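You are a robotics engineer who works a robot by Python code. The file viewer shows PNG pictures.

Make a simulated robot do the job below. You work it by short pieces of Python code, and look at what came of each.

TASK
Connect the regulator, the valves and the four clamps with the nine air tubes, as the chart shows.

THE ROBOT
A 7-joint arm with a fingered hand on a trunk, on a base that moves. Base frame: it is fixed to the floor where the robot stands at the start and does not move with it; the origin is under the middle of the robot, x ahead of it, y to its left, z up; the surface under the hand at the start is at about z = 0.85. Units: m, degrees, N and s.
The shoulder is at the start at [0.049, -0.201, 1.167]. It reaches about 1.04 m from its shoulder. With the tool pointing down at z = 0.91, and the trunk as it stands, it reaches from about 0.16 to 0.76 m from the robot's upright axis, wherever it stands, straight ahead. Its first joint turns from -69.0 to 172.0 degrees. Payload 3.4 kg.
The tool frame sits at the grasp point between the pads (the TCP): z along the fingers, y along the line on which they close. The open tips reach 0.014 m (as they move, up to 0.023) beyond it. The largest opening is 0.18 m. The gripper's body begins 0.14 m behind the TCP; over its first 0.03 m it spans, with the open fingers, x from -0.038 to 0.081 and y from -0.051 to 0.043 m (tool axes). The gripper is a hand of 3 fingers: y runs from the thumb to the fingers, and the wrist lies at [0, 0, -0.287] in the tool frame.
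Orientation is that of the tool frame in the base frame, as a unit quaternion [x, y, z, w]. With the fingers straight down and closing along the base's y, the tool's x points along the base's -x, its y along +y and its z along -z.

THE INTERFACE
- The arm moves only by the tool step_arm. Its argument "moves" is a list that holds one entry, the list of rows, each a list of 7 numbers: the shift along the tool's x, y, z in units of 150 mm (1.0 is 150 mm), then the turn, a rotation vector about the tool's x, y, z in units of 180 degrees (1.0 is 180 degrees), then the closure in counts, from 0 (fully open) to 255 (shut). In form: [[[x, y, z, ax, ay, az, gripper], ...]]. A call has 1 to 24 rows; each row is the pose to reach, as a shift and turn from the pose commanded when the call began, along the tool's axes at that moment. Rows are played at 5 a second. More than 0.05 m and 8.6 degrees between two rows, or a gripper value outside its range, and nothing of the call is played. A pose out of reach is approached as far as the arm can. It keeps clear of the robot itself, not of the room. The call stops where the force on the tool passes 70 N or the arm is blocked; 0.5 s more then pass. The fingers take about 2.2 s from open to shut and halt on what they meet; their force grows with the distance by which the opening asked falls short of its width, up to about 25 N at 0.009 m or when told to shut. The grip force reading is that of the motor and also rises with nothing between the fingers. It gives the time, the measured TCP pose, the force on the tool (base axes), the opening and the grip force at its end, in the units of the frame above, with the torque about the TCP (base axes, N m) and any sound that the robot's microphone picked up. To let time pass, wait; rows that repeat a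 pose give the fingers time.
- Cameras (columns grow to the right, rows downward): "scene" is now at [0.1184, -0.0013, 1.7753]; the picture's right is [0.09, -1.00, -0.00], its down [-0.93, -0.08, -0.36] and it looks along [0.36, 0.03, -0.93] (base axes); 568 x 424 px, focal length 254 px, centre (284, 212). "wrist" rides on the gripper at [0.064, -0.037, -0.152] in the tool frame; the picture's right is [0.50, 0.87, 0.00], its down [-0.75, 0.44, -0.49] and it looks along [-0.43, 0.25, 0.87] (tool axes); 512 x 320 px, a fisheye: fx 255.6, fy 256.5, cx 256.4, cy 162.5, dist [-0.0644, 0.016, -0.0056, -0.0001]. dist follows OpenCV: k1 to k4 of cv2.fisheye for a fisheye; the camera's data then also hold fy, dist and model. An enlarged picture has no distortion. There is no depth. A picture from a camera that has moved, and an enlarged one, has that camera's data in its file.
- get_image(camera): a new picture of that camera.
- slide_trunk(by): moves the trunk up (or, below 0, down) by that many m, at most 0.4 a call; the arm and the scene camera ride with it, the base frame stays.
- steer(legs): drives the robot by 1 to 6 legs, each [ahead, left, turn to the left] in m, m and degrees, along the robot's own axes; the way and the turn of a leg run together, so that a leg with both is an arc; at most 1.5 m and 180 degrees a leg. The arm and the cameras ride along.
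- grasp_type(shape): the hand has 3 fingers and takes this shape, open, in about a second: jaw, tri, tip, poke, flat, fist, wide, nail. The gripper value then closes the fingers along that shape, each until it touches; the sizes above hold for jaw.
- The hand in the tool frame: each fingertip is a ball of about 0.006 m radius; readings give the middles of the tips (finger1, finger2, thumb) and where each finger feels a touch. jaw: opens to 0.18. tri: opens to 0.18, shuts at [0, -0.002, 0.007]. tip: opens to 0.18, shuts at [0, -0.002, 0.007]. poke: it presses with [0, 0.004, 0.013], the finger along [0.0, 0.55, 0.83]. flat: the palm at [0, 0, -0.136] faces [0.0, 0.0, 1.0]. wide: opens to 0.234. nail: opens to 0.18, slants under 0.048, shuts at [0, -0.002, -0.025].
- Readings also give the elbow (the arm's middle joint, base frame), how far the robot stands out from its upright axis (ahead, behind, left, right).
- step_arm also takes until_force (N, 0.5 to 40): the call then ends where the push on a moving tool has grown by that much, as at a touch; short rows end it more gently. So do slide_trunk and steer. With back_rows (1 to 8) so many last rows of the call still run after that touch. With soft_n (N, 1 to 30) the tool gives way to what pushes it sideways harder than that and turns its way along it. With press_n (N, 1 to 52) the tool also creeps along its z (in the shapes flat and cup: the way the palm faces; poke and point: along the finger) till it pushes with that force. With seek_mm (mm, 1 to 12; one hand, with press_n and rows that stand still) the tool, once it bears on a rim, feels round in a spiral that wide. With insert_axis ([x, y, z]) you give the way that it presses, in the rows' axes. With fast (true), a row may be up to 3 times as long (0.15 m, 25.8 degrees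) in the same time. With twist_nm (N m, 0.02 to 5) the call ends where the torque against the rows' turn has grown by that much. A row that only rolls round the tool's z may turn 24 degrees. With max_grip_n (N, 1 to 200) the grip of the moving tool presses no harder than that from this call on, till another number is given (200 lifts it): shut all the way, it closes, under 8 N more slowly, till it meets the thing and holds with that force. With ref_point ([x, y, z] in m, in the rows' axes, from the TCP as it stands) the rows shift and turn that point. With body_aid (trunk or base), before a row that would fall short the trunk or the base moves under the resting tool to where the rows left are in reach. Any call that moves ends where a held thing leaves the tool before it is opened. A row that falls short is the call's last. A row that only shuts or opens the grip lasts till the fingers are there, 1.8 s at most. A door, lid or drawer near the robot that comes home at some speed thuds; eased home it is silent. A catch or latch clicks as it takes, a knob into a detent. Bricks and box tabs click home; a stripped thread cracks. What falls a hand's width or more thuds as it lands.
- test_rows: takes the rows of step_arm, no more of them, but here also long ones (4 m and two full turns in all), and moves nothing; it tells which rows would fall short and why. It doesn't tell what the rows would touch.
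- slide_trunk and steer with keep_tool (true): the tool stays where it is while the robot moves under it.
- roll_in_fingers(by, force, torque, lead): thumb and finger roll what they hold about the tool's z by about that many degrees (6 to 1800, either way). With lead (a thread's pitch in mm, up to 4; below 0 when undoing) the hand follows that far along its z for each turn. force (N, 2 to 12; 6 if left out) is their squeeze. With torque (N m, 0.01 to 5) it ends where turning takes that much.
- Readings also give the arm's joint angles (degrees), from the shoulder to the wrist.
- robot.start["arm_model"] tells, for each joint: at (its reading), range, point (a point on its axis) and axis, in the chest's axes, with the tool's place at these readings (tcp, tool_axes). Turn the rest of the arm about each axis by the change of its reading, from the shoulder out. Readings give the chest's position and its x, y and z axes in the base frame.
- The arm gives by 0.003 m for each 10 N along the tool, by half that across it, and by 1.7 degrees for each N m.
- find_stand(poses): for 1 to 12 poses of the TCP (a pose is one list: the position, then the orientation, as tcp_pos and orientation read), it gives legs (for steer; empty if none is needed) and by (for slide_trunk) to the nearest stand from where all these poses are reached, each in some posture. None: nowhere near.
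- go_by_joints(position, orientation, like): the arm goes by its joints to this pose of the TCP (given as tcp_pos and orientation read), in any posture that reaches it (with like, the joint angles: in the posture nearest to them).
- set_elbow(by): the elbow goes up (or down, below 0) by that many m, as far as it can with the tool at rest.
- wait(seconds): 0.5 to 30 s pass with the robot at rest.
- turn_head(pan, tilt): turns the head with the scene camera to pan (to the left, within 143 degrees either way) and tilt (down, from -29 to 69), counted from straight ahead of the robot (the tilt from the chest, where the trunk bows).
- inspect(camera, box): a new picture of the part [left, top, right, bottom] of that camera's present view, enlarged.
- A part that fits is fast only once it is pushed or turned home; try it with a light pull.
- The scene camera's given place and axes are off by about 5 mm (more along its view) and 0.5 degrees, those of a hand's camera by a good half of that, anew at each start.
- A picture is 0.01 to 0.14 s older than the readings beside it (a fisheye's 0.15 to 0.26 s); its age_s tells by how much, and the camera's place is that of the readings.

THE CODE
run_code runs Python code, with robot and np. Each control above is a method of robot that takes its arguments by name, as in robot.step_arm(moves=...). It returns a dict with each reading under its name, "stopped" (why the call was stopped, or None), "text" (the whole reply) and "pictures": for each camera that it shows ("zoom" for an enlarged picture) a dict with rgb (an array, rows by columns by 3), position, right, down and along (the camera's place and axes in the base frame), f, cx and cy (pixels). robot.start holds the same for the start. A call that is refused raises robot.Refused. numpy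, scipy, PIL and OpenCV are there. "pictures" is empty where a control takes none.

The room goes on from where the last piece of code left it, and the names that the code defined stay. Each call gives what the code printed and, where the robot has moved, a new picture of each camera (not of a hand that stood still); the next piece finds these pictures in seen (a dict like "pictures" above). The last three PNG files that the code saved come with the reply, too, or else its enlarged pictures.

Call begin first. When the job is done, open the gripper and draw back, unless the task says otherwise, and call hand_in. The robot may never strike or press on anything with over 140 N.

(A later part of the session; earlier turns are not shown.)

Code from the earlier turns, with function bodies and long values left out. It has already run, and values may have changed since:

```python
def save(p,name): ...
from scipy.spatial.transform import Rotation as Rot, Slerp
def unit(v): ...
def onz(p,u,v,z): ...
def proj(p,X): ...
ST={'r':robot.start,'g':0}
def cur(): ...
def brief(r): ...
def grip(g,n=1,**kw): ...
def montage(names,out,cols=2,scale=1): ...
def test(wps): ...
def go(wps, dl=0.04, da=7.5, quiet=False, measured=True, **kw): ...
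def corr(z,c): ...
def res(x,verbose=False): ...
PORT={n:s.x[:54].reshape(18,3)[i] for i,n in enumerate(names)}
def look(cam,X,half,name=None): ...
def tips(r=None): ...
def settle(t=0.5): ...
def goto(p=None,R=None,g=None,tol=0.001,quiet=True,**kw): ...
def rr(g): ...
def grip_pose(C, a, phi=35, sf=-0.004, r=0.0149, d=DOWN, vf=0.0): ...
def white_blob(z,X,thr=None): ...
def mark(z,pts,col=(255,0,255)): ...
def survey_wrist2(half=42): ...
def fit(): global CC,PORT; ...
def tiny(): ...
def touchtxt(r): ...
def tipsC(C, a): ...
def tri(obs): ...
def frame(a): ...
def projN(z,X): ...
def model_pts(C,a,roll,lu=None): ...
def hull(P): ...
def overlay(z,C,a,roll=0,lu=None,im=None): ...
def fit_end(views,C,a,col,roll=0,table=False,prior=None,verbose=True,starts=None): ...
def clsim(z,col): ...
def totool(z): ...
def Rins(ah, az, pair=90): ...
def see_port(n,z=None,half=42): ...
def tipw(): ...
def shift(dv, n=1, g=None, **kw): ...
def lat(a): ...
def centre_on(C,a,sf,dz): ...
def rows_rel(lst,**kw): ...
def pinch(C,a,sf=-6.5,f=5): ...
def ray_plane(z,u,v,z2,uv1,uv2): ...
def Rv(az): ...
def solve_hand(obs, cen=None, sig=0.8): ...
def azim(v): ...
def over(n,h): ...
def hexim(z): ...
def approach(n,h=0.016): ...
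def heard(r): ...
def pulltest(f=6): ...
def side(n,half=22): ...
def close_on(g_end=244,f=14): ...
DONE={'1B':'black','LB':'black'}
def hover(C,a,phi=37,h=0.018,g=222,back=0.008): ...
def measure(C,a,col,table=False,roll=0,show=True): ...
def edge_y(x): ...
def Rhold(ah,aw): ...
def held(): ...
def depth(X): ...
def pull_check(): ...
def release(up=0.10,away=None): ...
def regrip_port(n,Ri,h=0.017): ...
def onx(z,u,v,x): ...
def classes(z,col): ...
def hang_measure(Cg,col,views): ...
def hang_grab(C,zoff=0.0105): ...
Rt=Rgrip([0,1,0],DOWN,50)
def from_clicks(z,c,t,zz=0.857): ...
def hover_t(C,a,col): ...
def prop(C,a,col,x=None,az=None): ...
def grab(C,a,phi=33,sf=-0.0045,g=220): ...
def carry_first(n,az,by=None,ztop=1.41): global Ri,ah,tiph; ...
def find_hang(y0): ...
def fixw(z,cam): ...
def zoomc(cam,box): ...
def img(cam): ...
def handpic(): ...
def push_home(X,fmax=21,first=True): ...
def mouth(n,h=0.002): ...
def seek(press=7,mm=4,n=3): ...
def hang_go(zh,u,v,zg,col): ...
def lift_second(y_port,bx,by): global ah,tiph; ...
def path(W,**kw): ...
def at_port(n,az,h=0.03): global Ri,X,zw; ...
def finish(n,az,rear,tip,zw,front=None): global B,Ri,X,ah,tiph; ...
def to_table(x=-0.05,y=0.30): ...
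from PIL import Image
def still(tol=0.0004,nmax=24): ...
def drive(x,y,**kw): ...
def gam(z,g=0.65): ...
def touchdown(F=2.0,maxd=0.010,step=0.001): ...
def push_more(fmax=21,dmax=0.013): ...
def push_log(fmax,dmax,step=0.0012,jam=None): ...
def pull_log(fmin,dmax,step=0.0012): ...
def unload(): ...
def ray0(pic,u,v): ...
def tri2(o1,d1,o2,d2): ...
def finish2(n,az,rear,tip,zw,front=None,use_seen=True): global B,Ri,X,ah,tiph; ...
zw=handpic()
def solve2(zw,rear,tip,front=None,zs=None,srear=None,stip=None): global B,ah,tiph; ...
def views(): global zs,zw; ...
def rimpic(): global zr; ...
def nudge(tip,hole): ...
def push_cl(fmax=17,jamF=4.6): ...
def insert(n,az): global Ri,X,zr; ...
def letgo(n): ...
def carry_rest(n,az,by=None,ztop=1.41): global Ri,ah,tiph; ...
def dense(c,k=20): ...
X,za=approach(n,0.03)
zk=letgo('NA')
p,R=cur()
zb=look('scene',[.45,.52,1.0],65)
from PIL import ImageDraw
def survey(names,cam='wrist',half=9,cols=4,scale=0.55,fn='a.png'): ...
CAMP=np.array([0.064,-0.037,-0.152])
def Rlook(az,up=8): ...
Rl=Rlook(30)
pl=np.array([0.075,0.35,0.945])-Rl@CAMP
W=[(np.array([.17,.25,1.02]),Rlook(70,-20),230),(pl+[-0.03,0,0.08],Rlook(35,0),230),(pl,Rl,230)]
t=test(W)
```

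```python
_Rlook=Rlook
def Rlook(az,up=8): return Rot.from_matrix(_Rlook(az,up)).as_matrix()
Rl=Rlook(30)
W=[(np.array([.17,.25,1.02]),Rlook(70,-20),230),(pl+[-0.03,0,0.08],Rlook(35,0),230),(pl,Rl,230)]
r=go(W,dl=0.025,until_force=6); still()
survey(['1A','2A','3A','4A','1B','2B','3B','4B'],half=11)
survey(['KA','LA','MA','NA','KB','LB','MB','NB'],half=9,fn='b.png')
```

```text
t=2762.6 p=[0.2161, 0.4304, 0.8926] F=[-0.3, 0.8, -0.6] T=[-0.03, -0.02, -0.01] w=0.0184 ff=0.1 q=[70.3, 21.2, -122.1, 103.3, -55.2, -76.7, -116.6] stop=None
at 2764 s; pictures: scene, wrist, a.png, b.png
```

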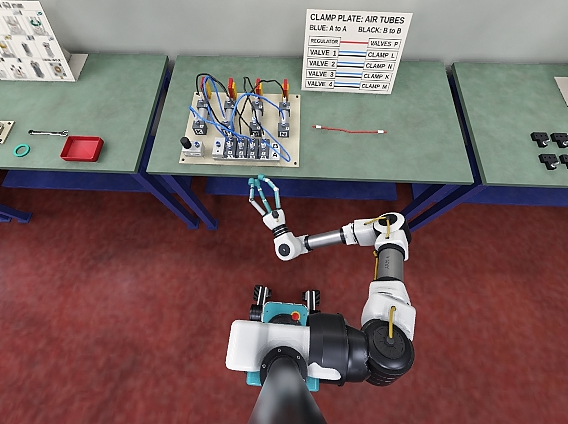

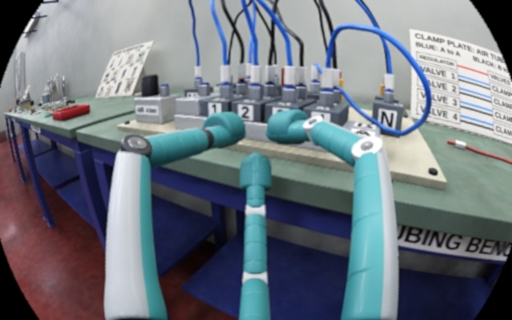

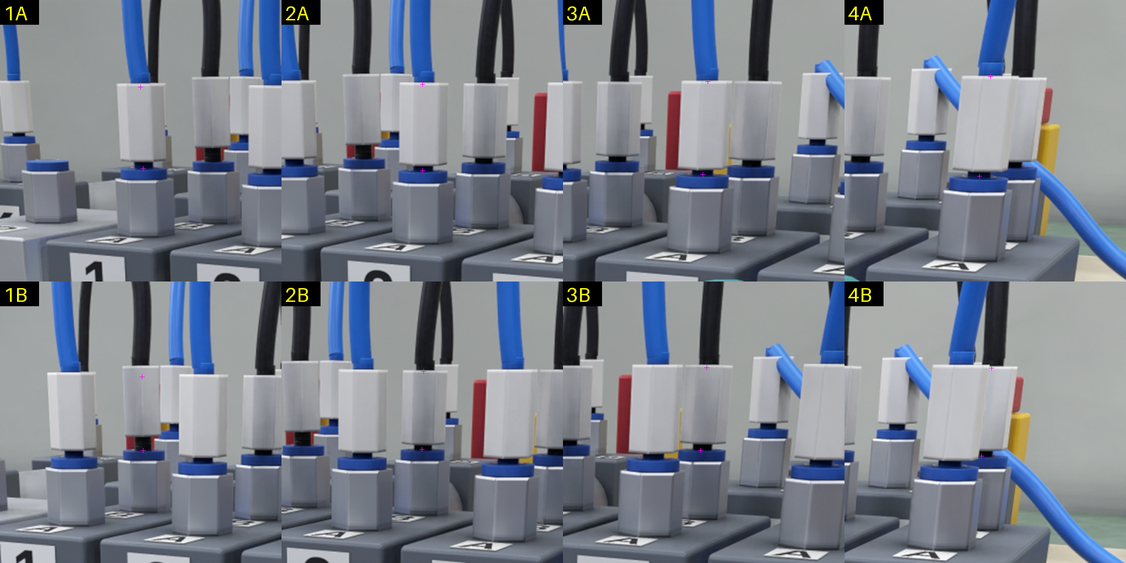

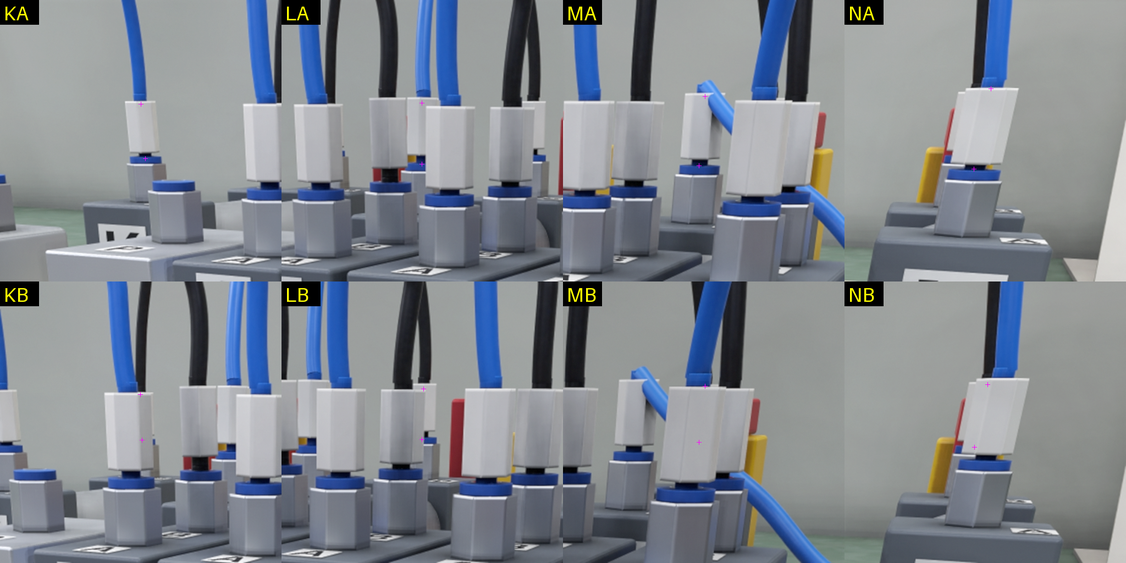

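```python
def gaps(names,fn='a.png',cols=4,wmm=13,px=270):
    L=[]
    for n_ in names:
        c=PORT[n_]+[0,0,.003]; z=look('wrist',c,11); u,v=proj(z,c); s=z['f']/np.linalg.norm(c-z['position'])*1e-3
        im=Image.fromarray(gam(z,0.8)['rgb']).transform((px,px),Image.EXTENT,(u-wmm*s,v-wmm*s,u+wmm*s,v+wmm*s),Image.BICUBIC)
        d=ImageDraw.Draw(im); d.rectangle([0,0,40,24],fill='black'); d.text((3,1),n_,fill='yellow',font_size=20)
        for k in range(0,27): d.line([px-8,k*px/26,px,k*px/26],fill='red')
        L.append(np.array(im))
    montage(L,fn,cols=cols)
gaps(['1A','2A','3A','4A','1B','2B','3B','4B','KA','LA','MA','NA'])
```

```text
at 2764 s; pictures: a.png
```

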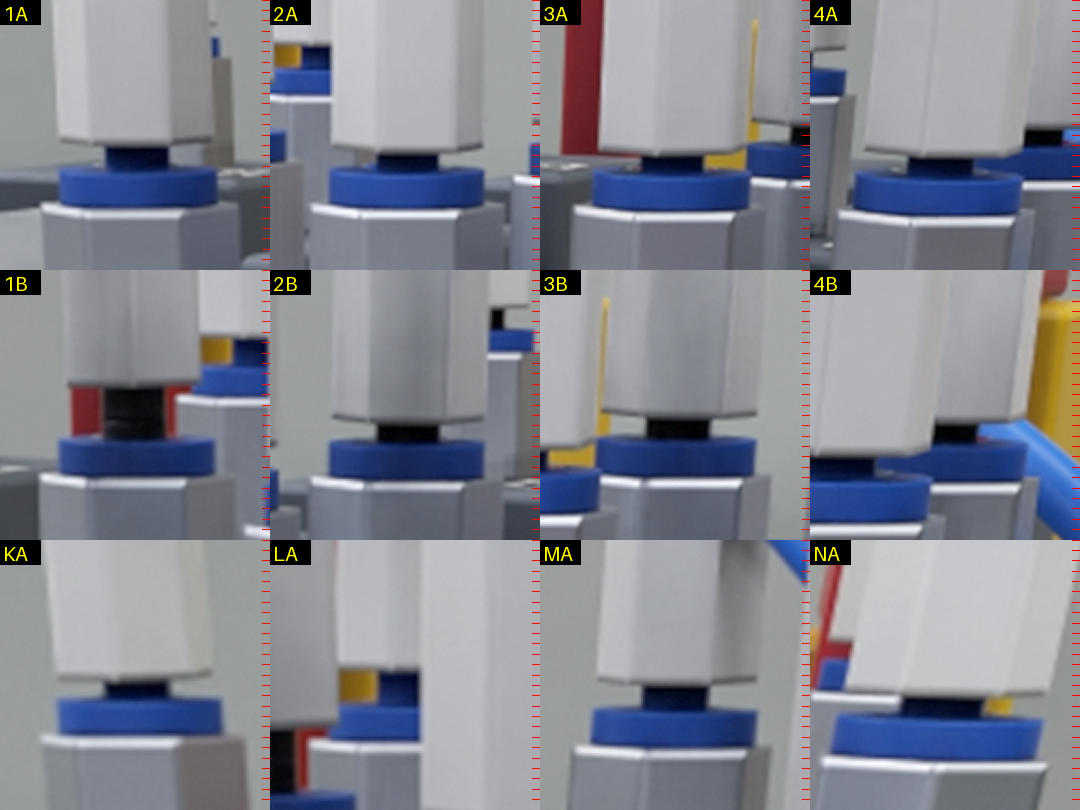

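```python
def vis_from(c,n_):
    # smallest clearance of the sight line from other ports' sleeves (horizontal)
    t=PORT[n_][:2]; d=t-c[:2]; L=np.linalg.norm(d); d=d/L; m=1
    for k,q in PORT.items():
        if k==n_: continue
        s=(q[:2]-c[:2])@d
        if 0<s<L-0.02: m=min(m,abs(d[0]*(q[1]-c[1])-d[1]*(q[0]-c[0])))
    return m
for y in np.arange(0.26,0.56,0.01):
    print(round(y,2),[round(vis_from(np.array([0.075,y]),k)*1e3) for k in ('KB','LB','MB','NB','LA','MA','1B')])
```

```text
0.26 [2, 5, 23, 15, 13, 8, 7]
0.27 [3, 9, 20, 13, 11, 7, 8]
0.28 [0, 9, 17, 11, 9, 4, 9]
0.29 [2, 5, 13, 9, 6, 2, 10]
0.3 [5, 1, 10, 7, 4, 1, 11]
0.31 [8, 3, 6, 4, 2, 4, 12]
0.32 [11, 7, 3, 2, 1, 7, 13]
0.33 [10, 11, 1, 0, 3, 9, 15]
0.34 [7, 9, 4, 2, 6, 12, 16]
0.35 [3, 6, 0, 4, 8, 15, 17]
0.36 [1, 3, 4, 7, 9, 17, 19]
0.37 [4, 1, 9, 9, 8, 15, 20]
0.38 [8, 4, 13, 11, 6, 13, 19]
0.39 [12, 6, 14, 13, 4, 12, 18]
0.4 [16, 2, 11, 15, 3, 10, 17]
0.41 [17, 2, 9, 18, 1, 8, 16]
0.42 [13, 6, 7, 20, 1, 6, 15]
0.43 [10, 11, 5, 22, 3, 4, 14]
0.44 [6, 15, 3, 24, 5, 2, 13]
0.45 [2, 14, 0, 20, 6, 0, 12]
0.46 [1, 11, 2, 15, 3, 2, 10]
0.47 [5, 7, 4, 10, 0, 4, 9]
0.48 [9, 4, 6, 6, 3, 6, 8]
0.49 [13, 0, 9, 1, 6, 8, 7]
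0.5 [17, 2, 11, 3, 8, 9, 5]
0.51 [21, 2, 13, 7, 11, 11, 4]
0.52 [25, 7, 13, 4, 14, 13, 3]
0.53 [30, 9, 9, 0, 18, 15, 2]
0.54 [33, 7, 4, 4, 21, 17, 0]
0.55 [31, 5, 0, 7, 24, 14, 1]
0.56 [29, 2, 4, 10, 23, 11, 3]
at 2764 s; pictures: none, as the robot has not moved
```

```python
def cam_to(y,az,x=0.075,z=0.945):
    R_=Rlook(az); r=go([(np.array([x,y,z])-R_@CAMP,R_,230)],dl=0.02,until_force=5,quiet=True); still(); return r
cam_to(0.393,20); gaps(['KB','MB','NB','MA'],fn='a.png')
cam_to(0.44,18); gaps(['LB','NB','1B','LA'],fn='b.png')
```

```text
at 2771 s; pictures: scene, wrist, a.png, b.png
```

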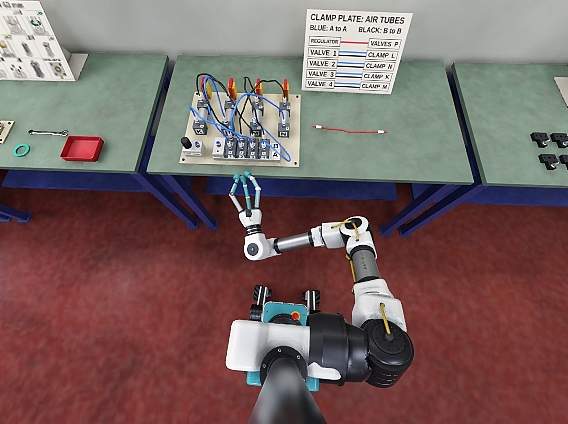

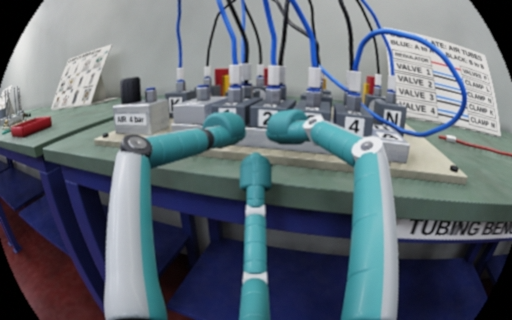

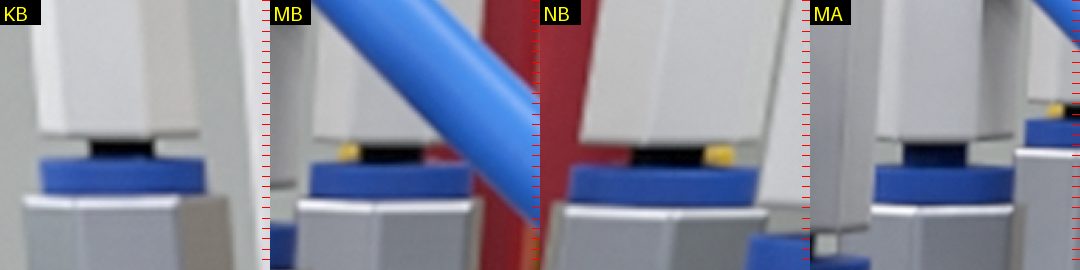

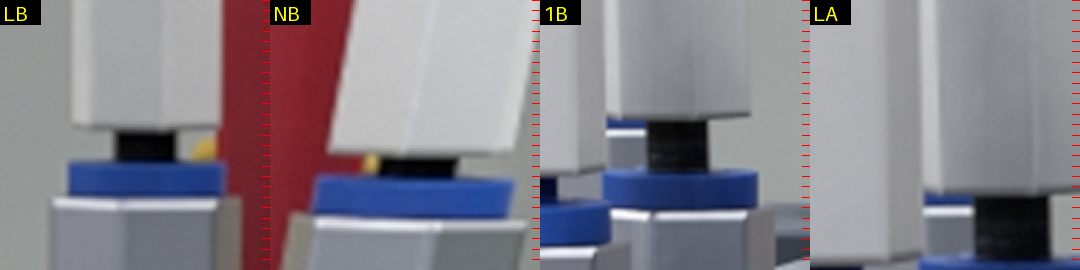

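```python
W=[(pl+[-0.03,0,0.08],Rlook(35,0),222),(np.array([.17,.25,1.05]),Rlook(70,-20),222),(np.array([.20,.25,1.15]),Rt,222),(np.array([.17,.30,1.25]),Rv(-100),222)]
t=test(W); print(t[:200])
r=go(W,dl=0.025,until_force=6)
r=go([(np.array([.15,.33,1.27]),Rv(-170),222)],dl=0.025,until_force=6)
drive(-0.17,0.50)
n='1B'; ah=unit([0,-0.10,1]); Ri=Rins(ah,183); cen=np.array([0,0,0.006])
print(path([(PORT[n]+[0,0,0.30]-Ri@cen,Ri)],until_force=5)); still()
zb=look('scene',[.42,.55,1.03],45); save(zb,'b.png')
```

```text
every row is in reach
fingertips at the last pose, as now bent (base frame): [[0.181, 0.29, 1.243], [0.156, 0.294, 1.243], [0.173, 0.315, 1.243]]
t=2793.0 p=[0.1706, 0.301, 1.2508] F=[-0.2, -1.1, -0.9] T=[0.01, -0.03, -0.02] w=0.0237 ff=0.0 q=[146.3, 11.0, -120.6, 63.4, -38.7, 99.5, -37.2] stop=None
t=2795.7 p=[0.1498, 0.3283, 1.2681] F=[-0.7, 0.9, -0.4] T=[-0.01, 0.0, -0.03] w=0.0237 ff=0.0 q=[151.3, 5.8, -126.2, 61.8, -31.0, 99.4, 32.1] stop=None
base [-0.1717, 0.4989, 0.1] [0.3425, 0.534, 1.2714] None
True
at 2810 s; pictures: scene, wrist, b.png
```

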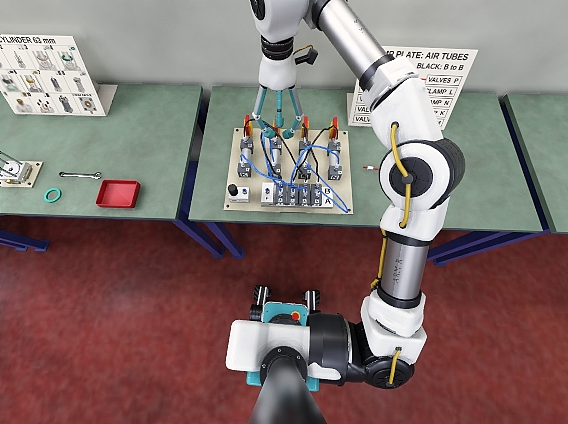

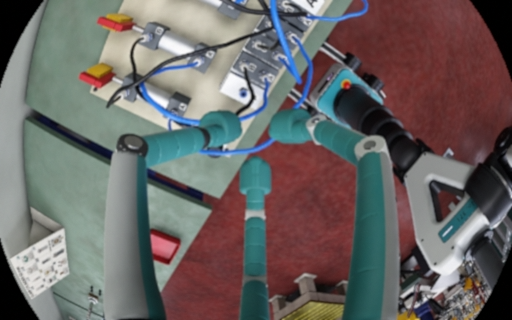

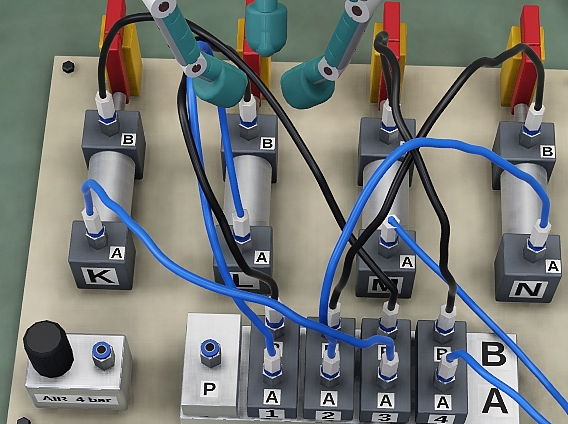

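```python
def descend(n,Ri,h,hs=(0.16,0.11,0.07,0.045),g=220,off=(0,0,0)):
    for hh in hs:
        r=go([(PORT[n]+np.array(off)*min(1,(hh-h)/0.1)+[0,0,hh]-Ri@cen,Ri,g)],dl=0.01,until_force=4,quiet=True); st=r['stopped']; r=settle(0.5); print(hh,r['tcp_pos'],r['mean force'],st)
        if st or np.linalg.norm(r['mean force'])>3.5: break
    else:
        r=go([(PORT[n]+[0,0,h]-Ri@cen,Ri,g)],dl=0.005,until_force=3,quiet=True); st=r['stopped']; r=settle(0.8); print(h,r['tcp_pos'],r['mean force'],st)
    global zw; zw=handpic()
    montage([mark(gam(zw),[PORT[n],PORT[n]+[0,0,.0235]]),look('scene',PORT[n]+[0,0,.04],22)['rgb']],'a.png')
descend('1B',Ri,0.0215)
```

```text
0.16 [0.3896, 0.5565, 1.0909] [0.02, 0.08, 0.16] None
0.11 [0.387, 0.5529, 1.0442] [-0.25, 0.16, 0.22] None
0.07 [0.3874, 0.5587, 1.0032] [-0.54, 1.26, 2.95] None
0.045 [0.3859, 0.5563, 0.978] [-2.04, 4.43, 4.5] None
at 2825 s; pictures: scene, wrist, a.png
```

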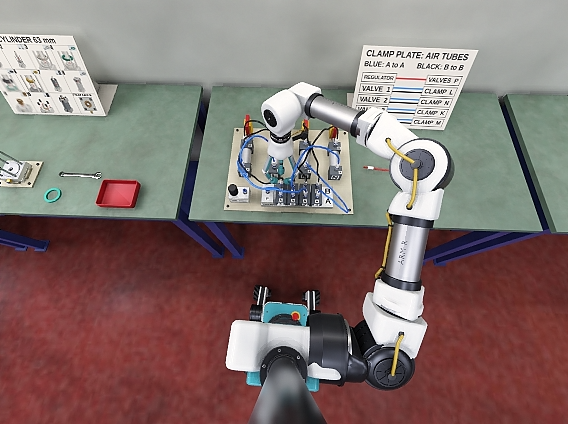

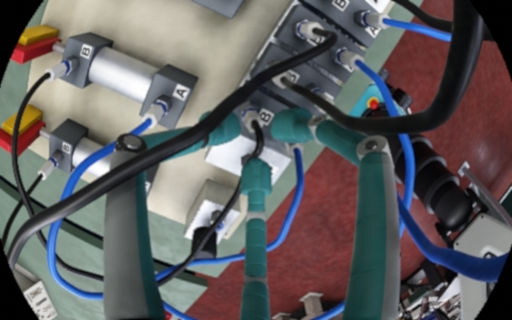

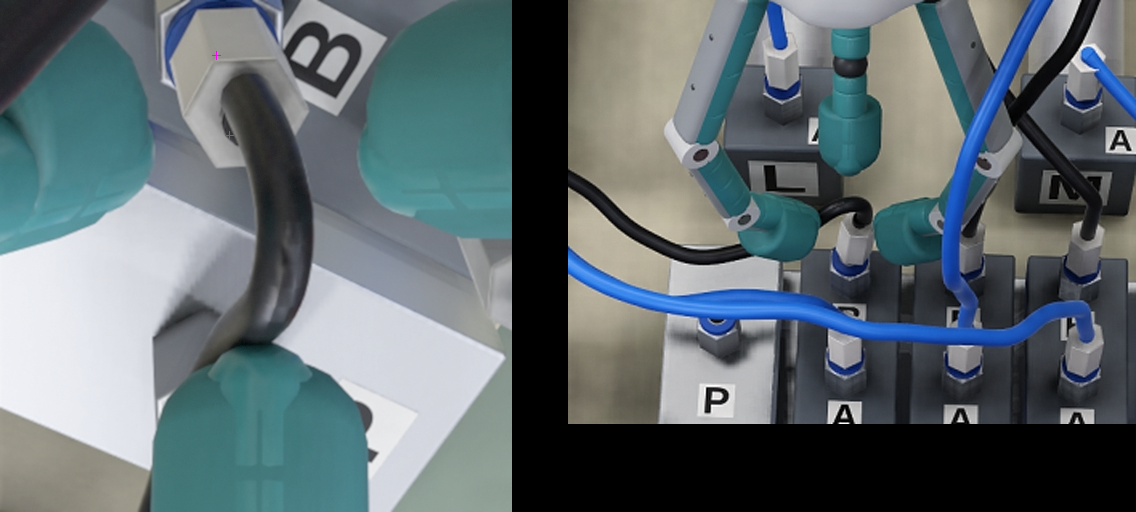

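```python
p,R=cur()
for dz in (0.04,0.09,0.16,0.25):
    r=go([(p+[0,0,dz],R)],dl=0.01,until_force=9,quiet=True); st=r['stopped']; r=settle(0.5); print(dz,r['mean force'],st)
    if r['mean force'][2]<-3 or st: break
still(); zb=look('scene',[.42,.55,1.03],45); save(zb,'b.png')
zc=look('wrist',PORT['1B']+[0,0.02,0.05],70); montage([mark(zc,[PORT['1B']+[0,0,h] for h in (0.025,0.07,0.12)])],'a.png')
```

```text
0.04 [0.11, 0.27, 0.28] None
0.09 [0.11, 0.22, 0.14] None
0.16 [0.15, -0.17, 0.01] None
0.25 [0.07, 0.1, 0.32] None
at 2841 s; pictures: scene, wrist, b.png, a.png
```

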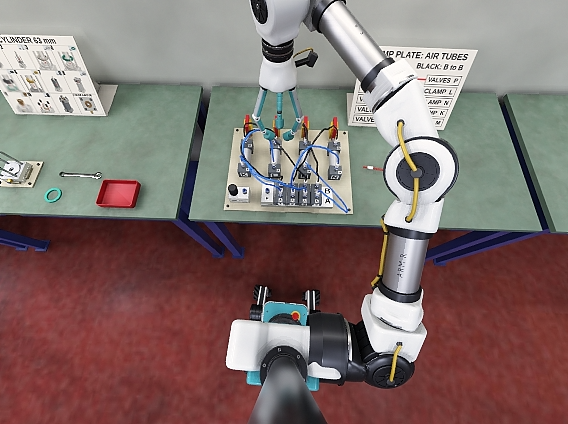

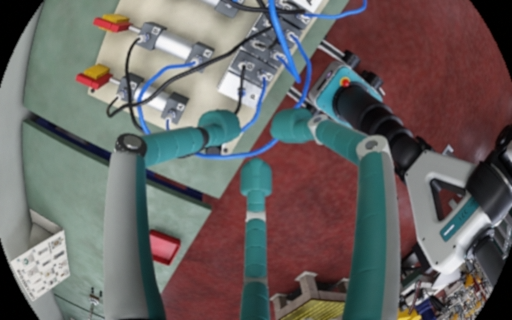

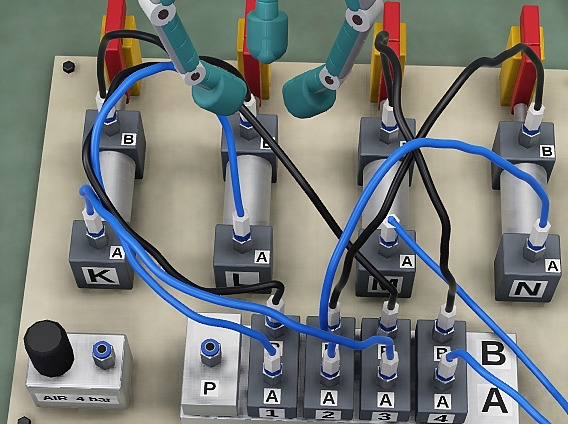

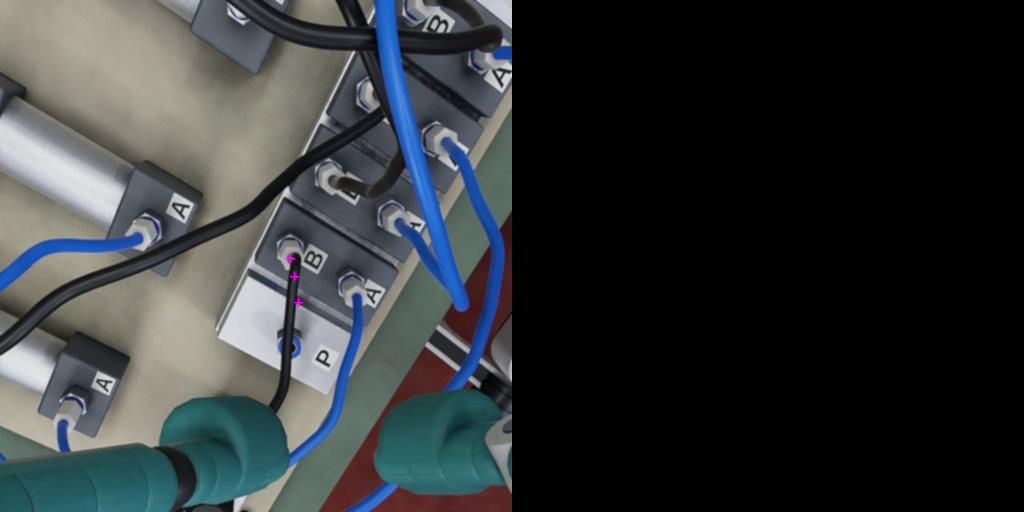

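```python
p,R=cur()
print(path([(p+[0,0,0.02],Rins(ah,-110))]))
print(path([(p+[0,0,0.02],Rins(ah,-30))]))
for az in (22,15,8):
    Ri=Rins(ah,az); t=test([(p+[0,0,0.02],Ri,210),(PORT['1B']+[0,0,0.10]-Ri@cen,Ri,210),(PORT['1B']+[0,0,0.015]-Ri@cen,Ri,210)]); print(az,t[:160])
print(brief(ST['r']))
```

```text
True
True
22 every row is in reach
fingertips at the last pose, as now bent (base frame): [[0.391, 0.573, 0.942], [0.403, 0.543, 0.942], [0.37, 0.547, 0.939]]
15 every row is in reach
fingertips at the last pose, as now bent (base frame): [[0.393, 0.572, 0.942], [0.401, 0.541, 0.942], [0.369, 0.549, 0.939]]
8 every row is in reach
fingertips at the last pose, as now bent (base frame): [[0.395, 0.571, 0.942], [0.4, 0.54, 0.942], [0.369, 0.552, 0.939]]
t=2847.4 p=[0.3847, 0.5566, 1.2487] F=[0.9, -0.2, -0.6] T=[-0.03, -0.02, 0.0] w=0.0266 ff=0.1 q=[136.9, 6.5, -102.1, 55.9, -57.9, 106.2, -100.9] stop=None
at 2847 s; pictures: scene, wrist
```

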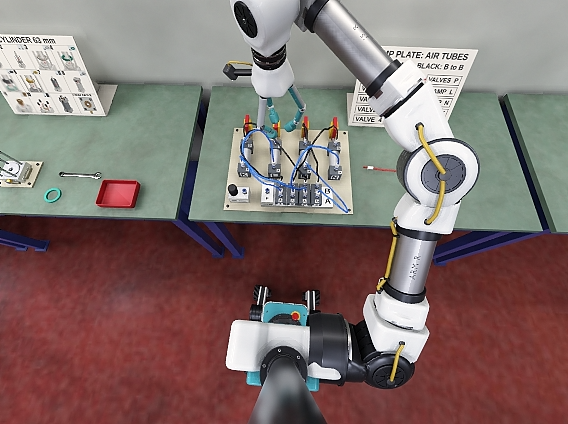

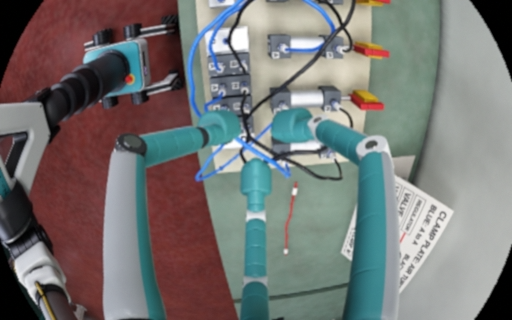

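```python
Ri=Rins(ah,18)
print(path([(PORT['1B']+[0,0,0.27]-Ri@cen,Ri)]))
descend('1B',Ri,0.062,hs=(0.19,0.14,0.10),g=210)
```

```text
True
0.19 [0.3857, 0.5547, 1.1212] [-0.32, -0.05, 0.26] None
0.14 [0.3875, 0.5572, 1.0729] [-0.23, -0.21, -0.2] None
0.1 [0.3862, 0.5558, 1.0323] [-0.16, -0.17, 0.25] None
0.062 [0.3863, 0.5548, 0.9953] [0.38, 0.2, 0.55] None
at 2863 s; pictures: scene, wrist, a.png
```

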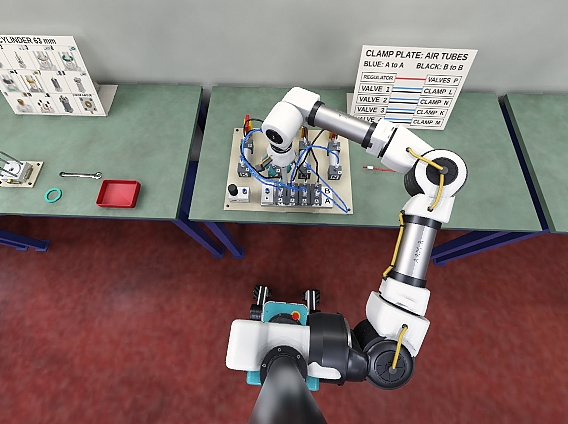

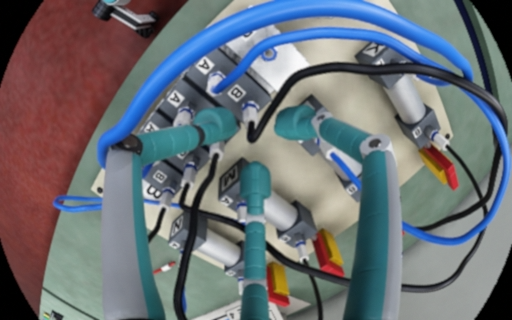

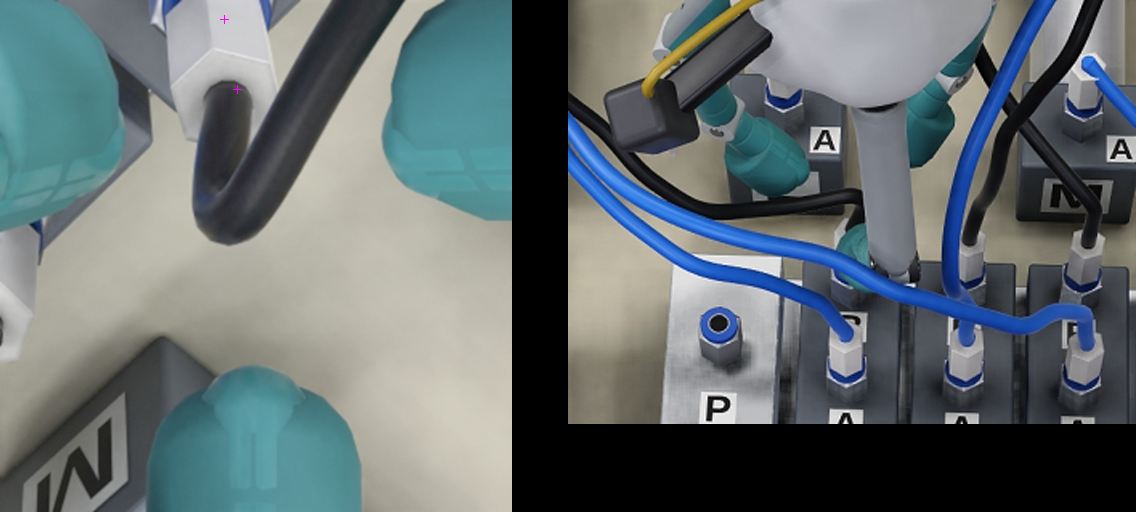

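```python
Ri=Rins(ah,22)
descend('1B',Ri,0.0215,hs=(0.045,0.033),g=222)
```

```text
0.045 [0.3887, 0.5572, 0.9752] [0.45, -0.25, -0.04] None
0.033 [0.386, 0.5536, 0.966] [0.16, 0.37, -0.01] None
0.0215 [0.3871, 0.5555, 0.9525] [0.09, -0.16, 0.28] None
at 2868 s; pictures: scene, wrist, a.png
```

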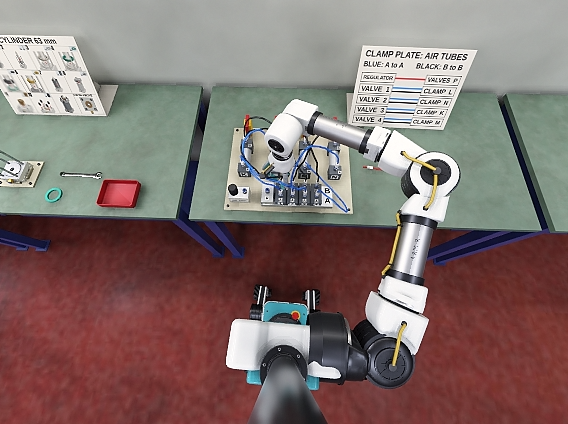

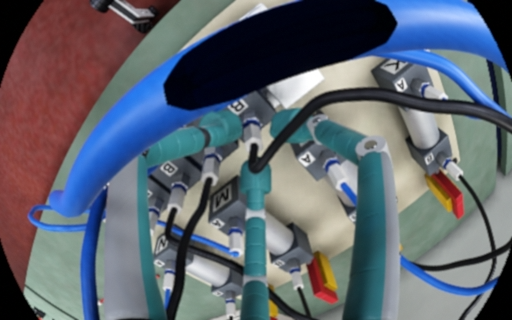

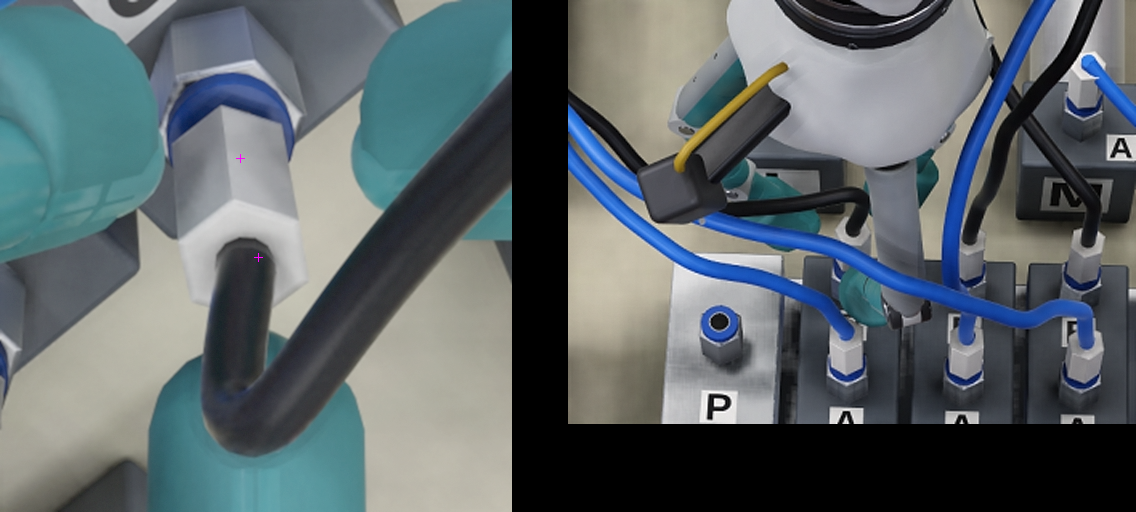

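```python
def repush(n,rear=None,zr_=None,fmax=16):
    global X
    X=PORT[n]
    if rear is not None:
        zz=X[2]+0.025 if zr_ is None else zr_
        d=onz(zw,*rear,zz)-onz(zw,263,268,zz); d[2]=0; d=np.clip(d,-0.003,0.003); print('centre',(d*1e3).round(1)); shift(d,2); settle(0.6)
    r=close_on(246,16); z1=handpic()
    if r['gripper_width']<0.008: print('no grip'); return
    z0=cur()[0][2];L=[]
    for i in range(20):
        F=np.array(ST['r']['mean force']); lat=np.clip(F[:2]*0.00025,-0.0007,0.0007) if np.linalg.norm(F[:2])>1.3 else np.zeros(2)
        r=shift([lat[0],lat[1],-0.0016],1); h=heard(r); r=settle(0.5); h+=heard(r); d=z0-cur()[0][2]; F=r['mean force']
        L.append(f"{d*1e3:.1f}:{F[2]:.1f}"+(str(h) if h else ''))
        if F[2]>fmax or d>0.011 or r['gripper_width']<0.007: break
    print(' '.join(L),F,r['fingertips'])
    unload(); grip(222,2); settle(0.6)
    montage([gam(z1)['rgb'],gam(handpic())['rgb']],'a.png',scale=0.9)
repush('1B',(243,256))
```

```text
centre [-2.4 -0.7  0. ]
grip 0.0112 14.4 [[0.0081, 0.0052, 0.0058], [-0.0092, 0.0064, 0.0058], [-0.0001, -0.0088, 0.0066]] [-0.68, -0.69, -0.17]
-0.6:2.2 -0.4:4.4 -0.5:6.1 0.0:8.1 2.9:8.0 3.1:9.6 3.7:12.5 4.0:15.2 3.4:17.5 [-0.29, -0.9, 17.5] [[0.0081, 0.0052, 0.0058], [-0.0082, 0.0069, 0.0059], [-0.0001, -0.0083, 0.0047]]
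unloaded [-0.2, -0.2, 4.9]
at 2888 s; pictures: scene, wrist, a.png
```

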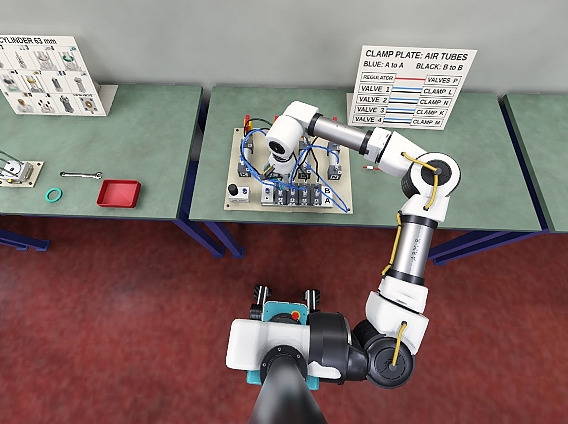

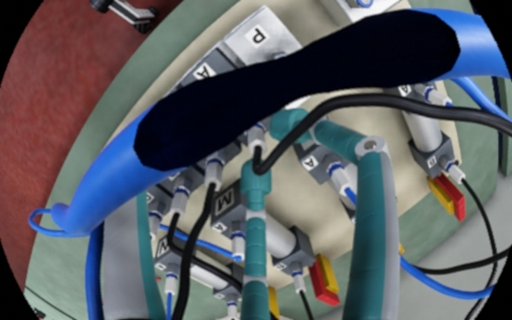

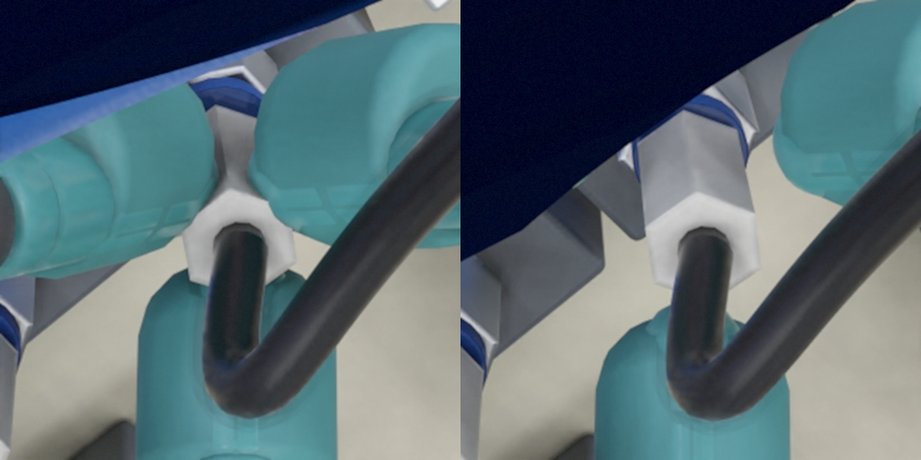

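```python
def rise(dzs=(0.04,0.09,0.16,0.23,0.30),g=None):
    p,R=cur()
    for dz in dzs:
        r=go([(p+[0,0,dz],R,g)],dl=0.012,until_force=4,quiet=True); st=r['stopped']; r=settle(0.5)
        if r['mean force'][2]<-2.5 or st: print('snag',dz,r['mean force'],st); return False
    print('risen',r['tcp_pos'],r['mean force']); return True
if rise(g=215):
    print(path([([.40,.56,1.25],Rins(ah,-60)),([.40,.56,1.24],Rins(ah,-130))]))
    drive(-0.11,0.52)
    n='LA'; Ri=Rins(ah,-130); print(path([(PORT[n]+[0,0,0.29]-Ri@cen,Ri)])); still()
    zc=look('wrist',PORT[n]+[0,0,0.08],90); montage([mark(zc,[PORT[n]+[0,0,h] for h in (0.025,0.07,0.12,0.17)]),mark(look('scene',[.46,.58,1.03],48),[PORT[n]+[0,0,h] for h in (0.025,0.07,0.12,0.17)])],'a.png')
```

```text
risen [0.3851, 0.5544, 1.2477] [-0.07, 0.0, 0.03]
True
base [-0.1102, 0.5181, 0.1] [0.4598, 0.5744, 1.242] None
True
at 2921 s; pictures: scene, wrist, a.png
```

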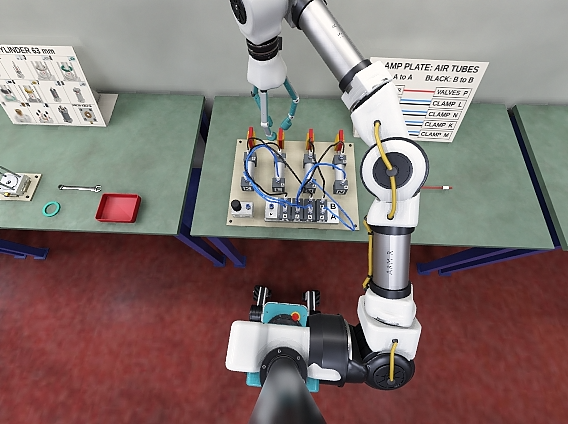

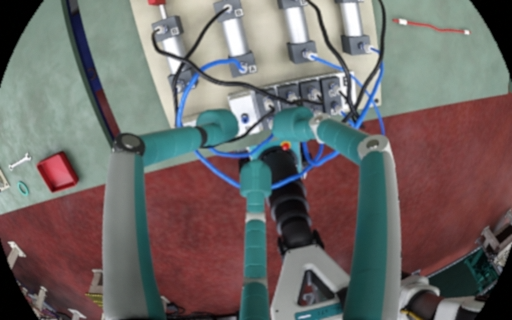

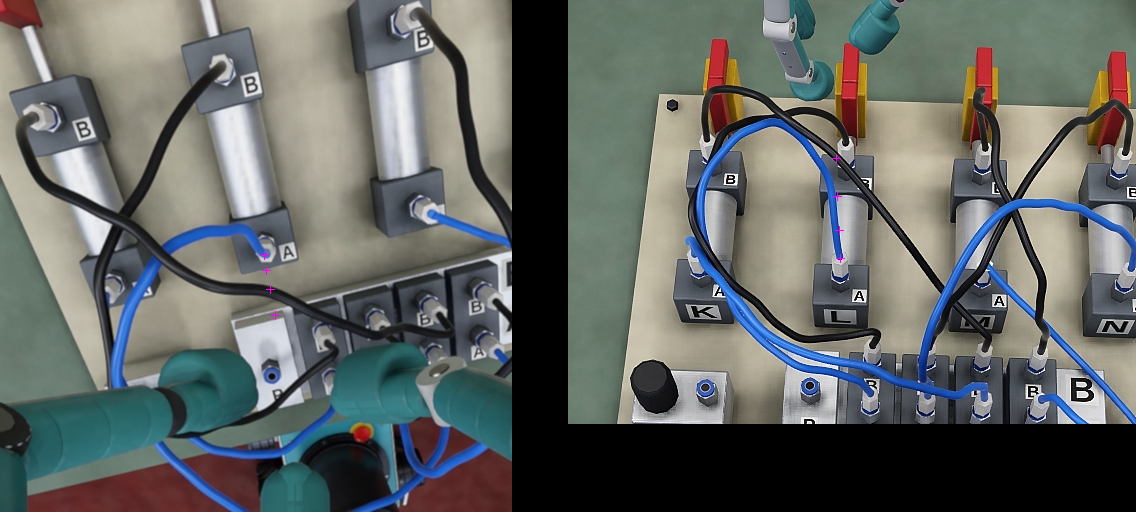

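```python
Ri=Rins(ah,-155); print(path([(PORT[n]+[0.004,-0.003,0.24]-Ri@cen,Ri)]))
descend('LA',Ri,0.06,hs=(0.19,0.15,0.12,0.09),g=200,off=(0.004,-0.003,0))
```

```text
True
0.19 [0.4675, 0.5863, 1.125] [0.57, -0.35, 0.01] None
0.15 [0.4634, 0.5868, 1.0851] [0.31, -0.08, -0.12] None
0.12 [0.4682, 0.5873, 1.0544] [0.33, -0.07, -0.19] None
0.09 [0.4619, 0.589, 1.0261] [0.02, -0.13, 0.06] None
0.06 [0.4622, 0.5907, 0.9987] [0.92, 0.85, 1.94] stopped in row 7: the force on the tool changed by as much as was asked; the commanded pose now lies on the row's line, as far along as the tool got
at 2936 s; pictures: scene, wrist, a.png
```

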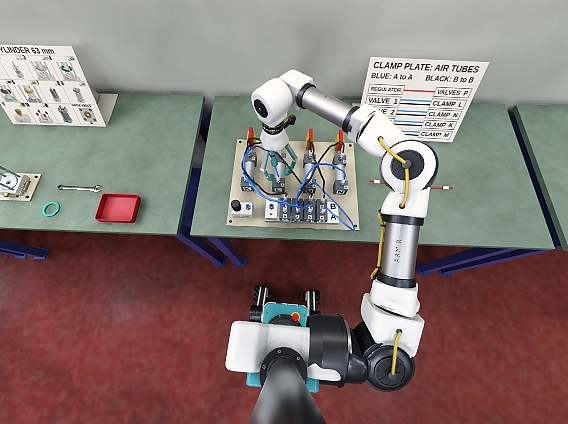

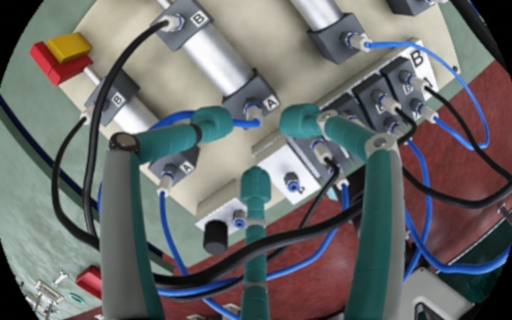

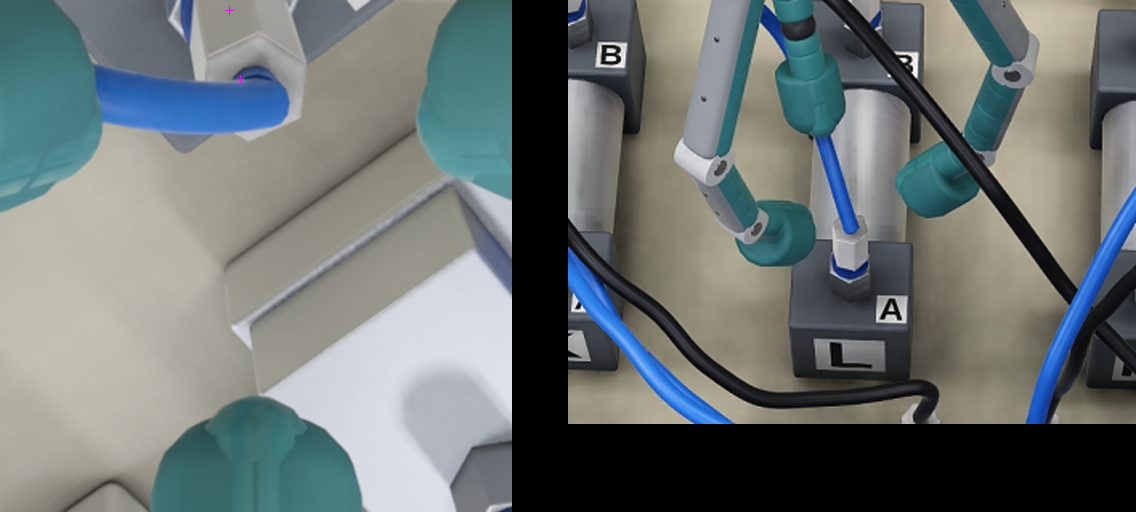

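```python
Ri=Rins(ah,-175)
r=go([(PORT[n]+[0,0,0.115]-Ri@cen,cur()[1],200)],dl=0.01,until_force=5,quiet=True); settle(0.6)
r=go([(PORT[n]+[0.003,-0.013,0.115]-Ri@cen,Ri,200)],dl=0.01,until_force=4,quiet=True); settle(0.6); z1=handpic()
r=go([(PORT[n]+[0.002,-0.011,0.05]-Ri@cen,Ri,200)],dl=0.008,until_force=2.5,quiet=True); print(r['stopped']); r=settle(0.6); print(r['tcp_pos'],r['mean force'])
zw=handpic(); montage([mark(gam(zw),[PORT[n],PORT[n]+[0,0,.0235]]),look('scene',PORT[n]+[0,0,.04],22)['rgb']],'a.png')
```

```text
None
[0.465, 0.5779, 0.985] [-0.04, -0.21, -0.11]
at 2945 s; pictures: scene, wrist, a.png
```

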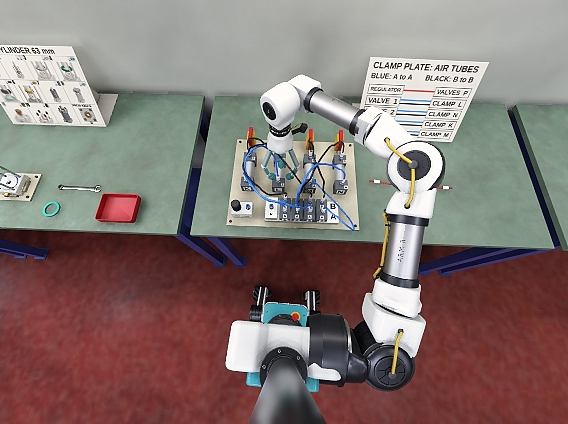

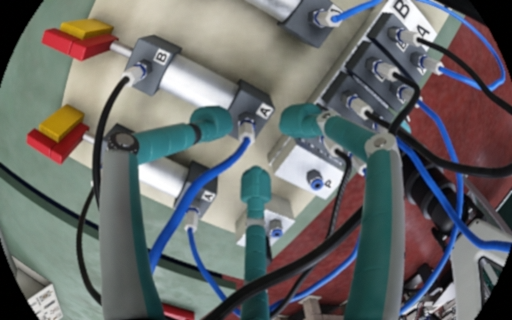

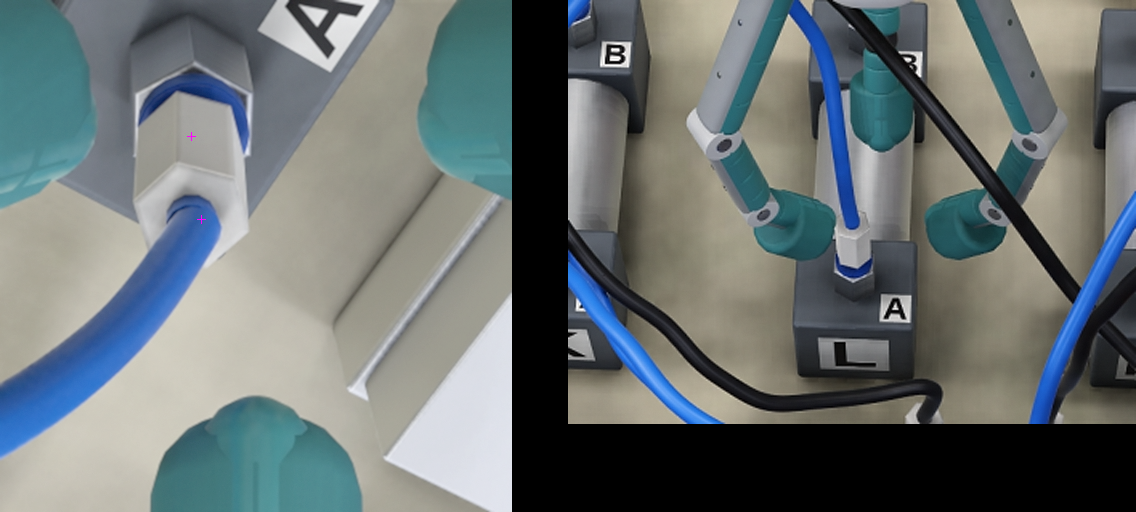

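```python
descend('LA',Ri,0.020,hs=(0.04,0.03),g=215)
```

```text
0.04 [0.462, 0.5892, 0.9733] [-0.05, -0.04, -0.06] None
0.03 [0.4643, 0.5894, 0.9645] [0.3, 0.09, -0.24] None
0.02 [0.4612, 0.5897, 0.9554] [-0.06, 0.12, 0.18] None
at 2950 s; pictures: scene, wrist, a.png
```

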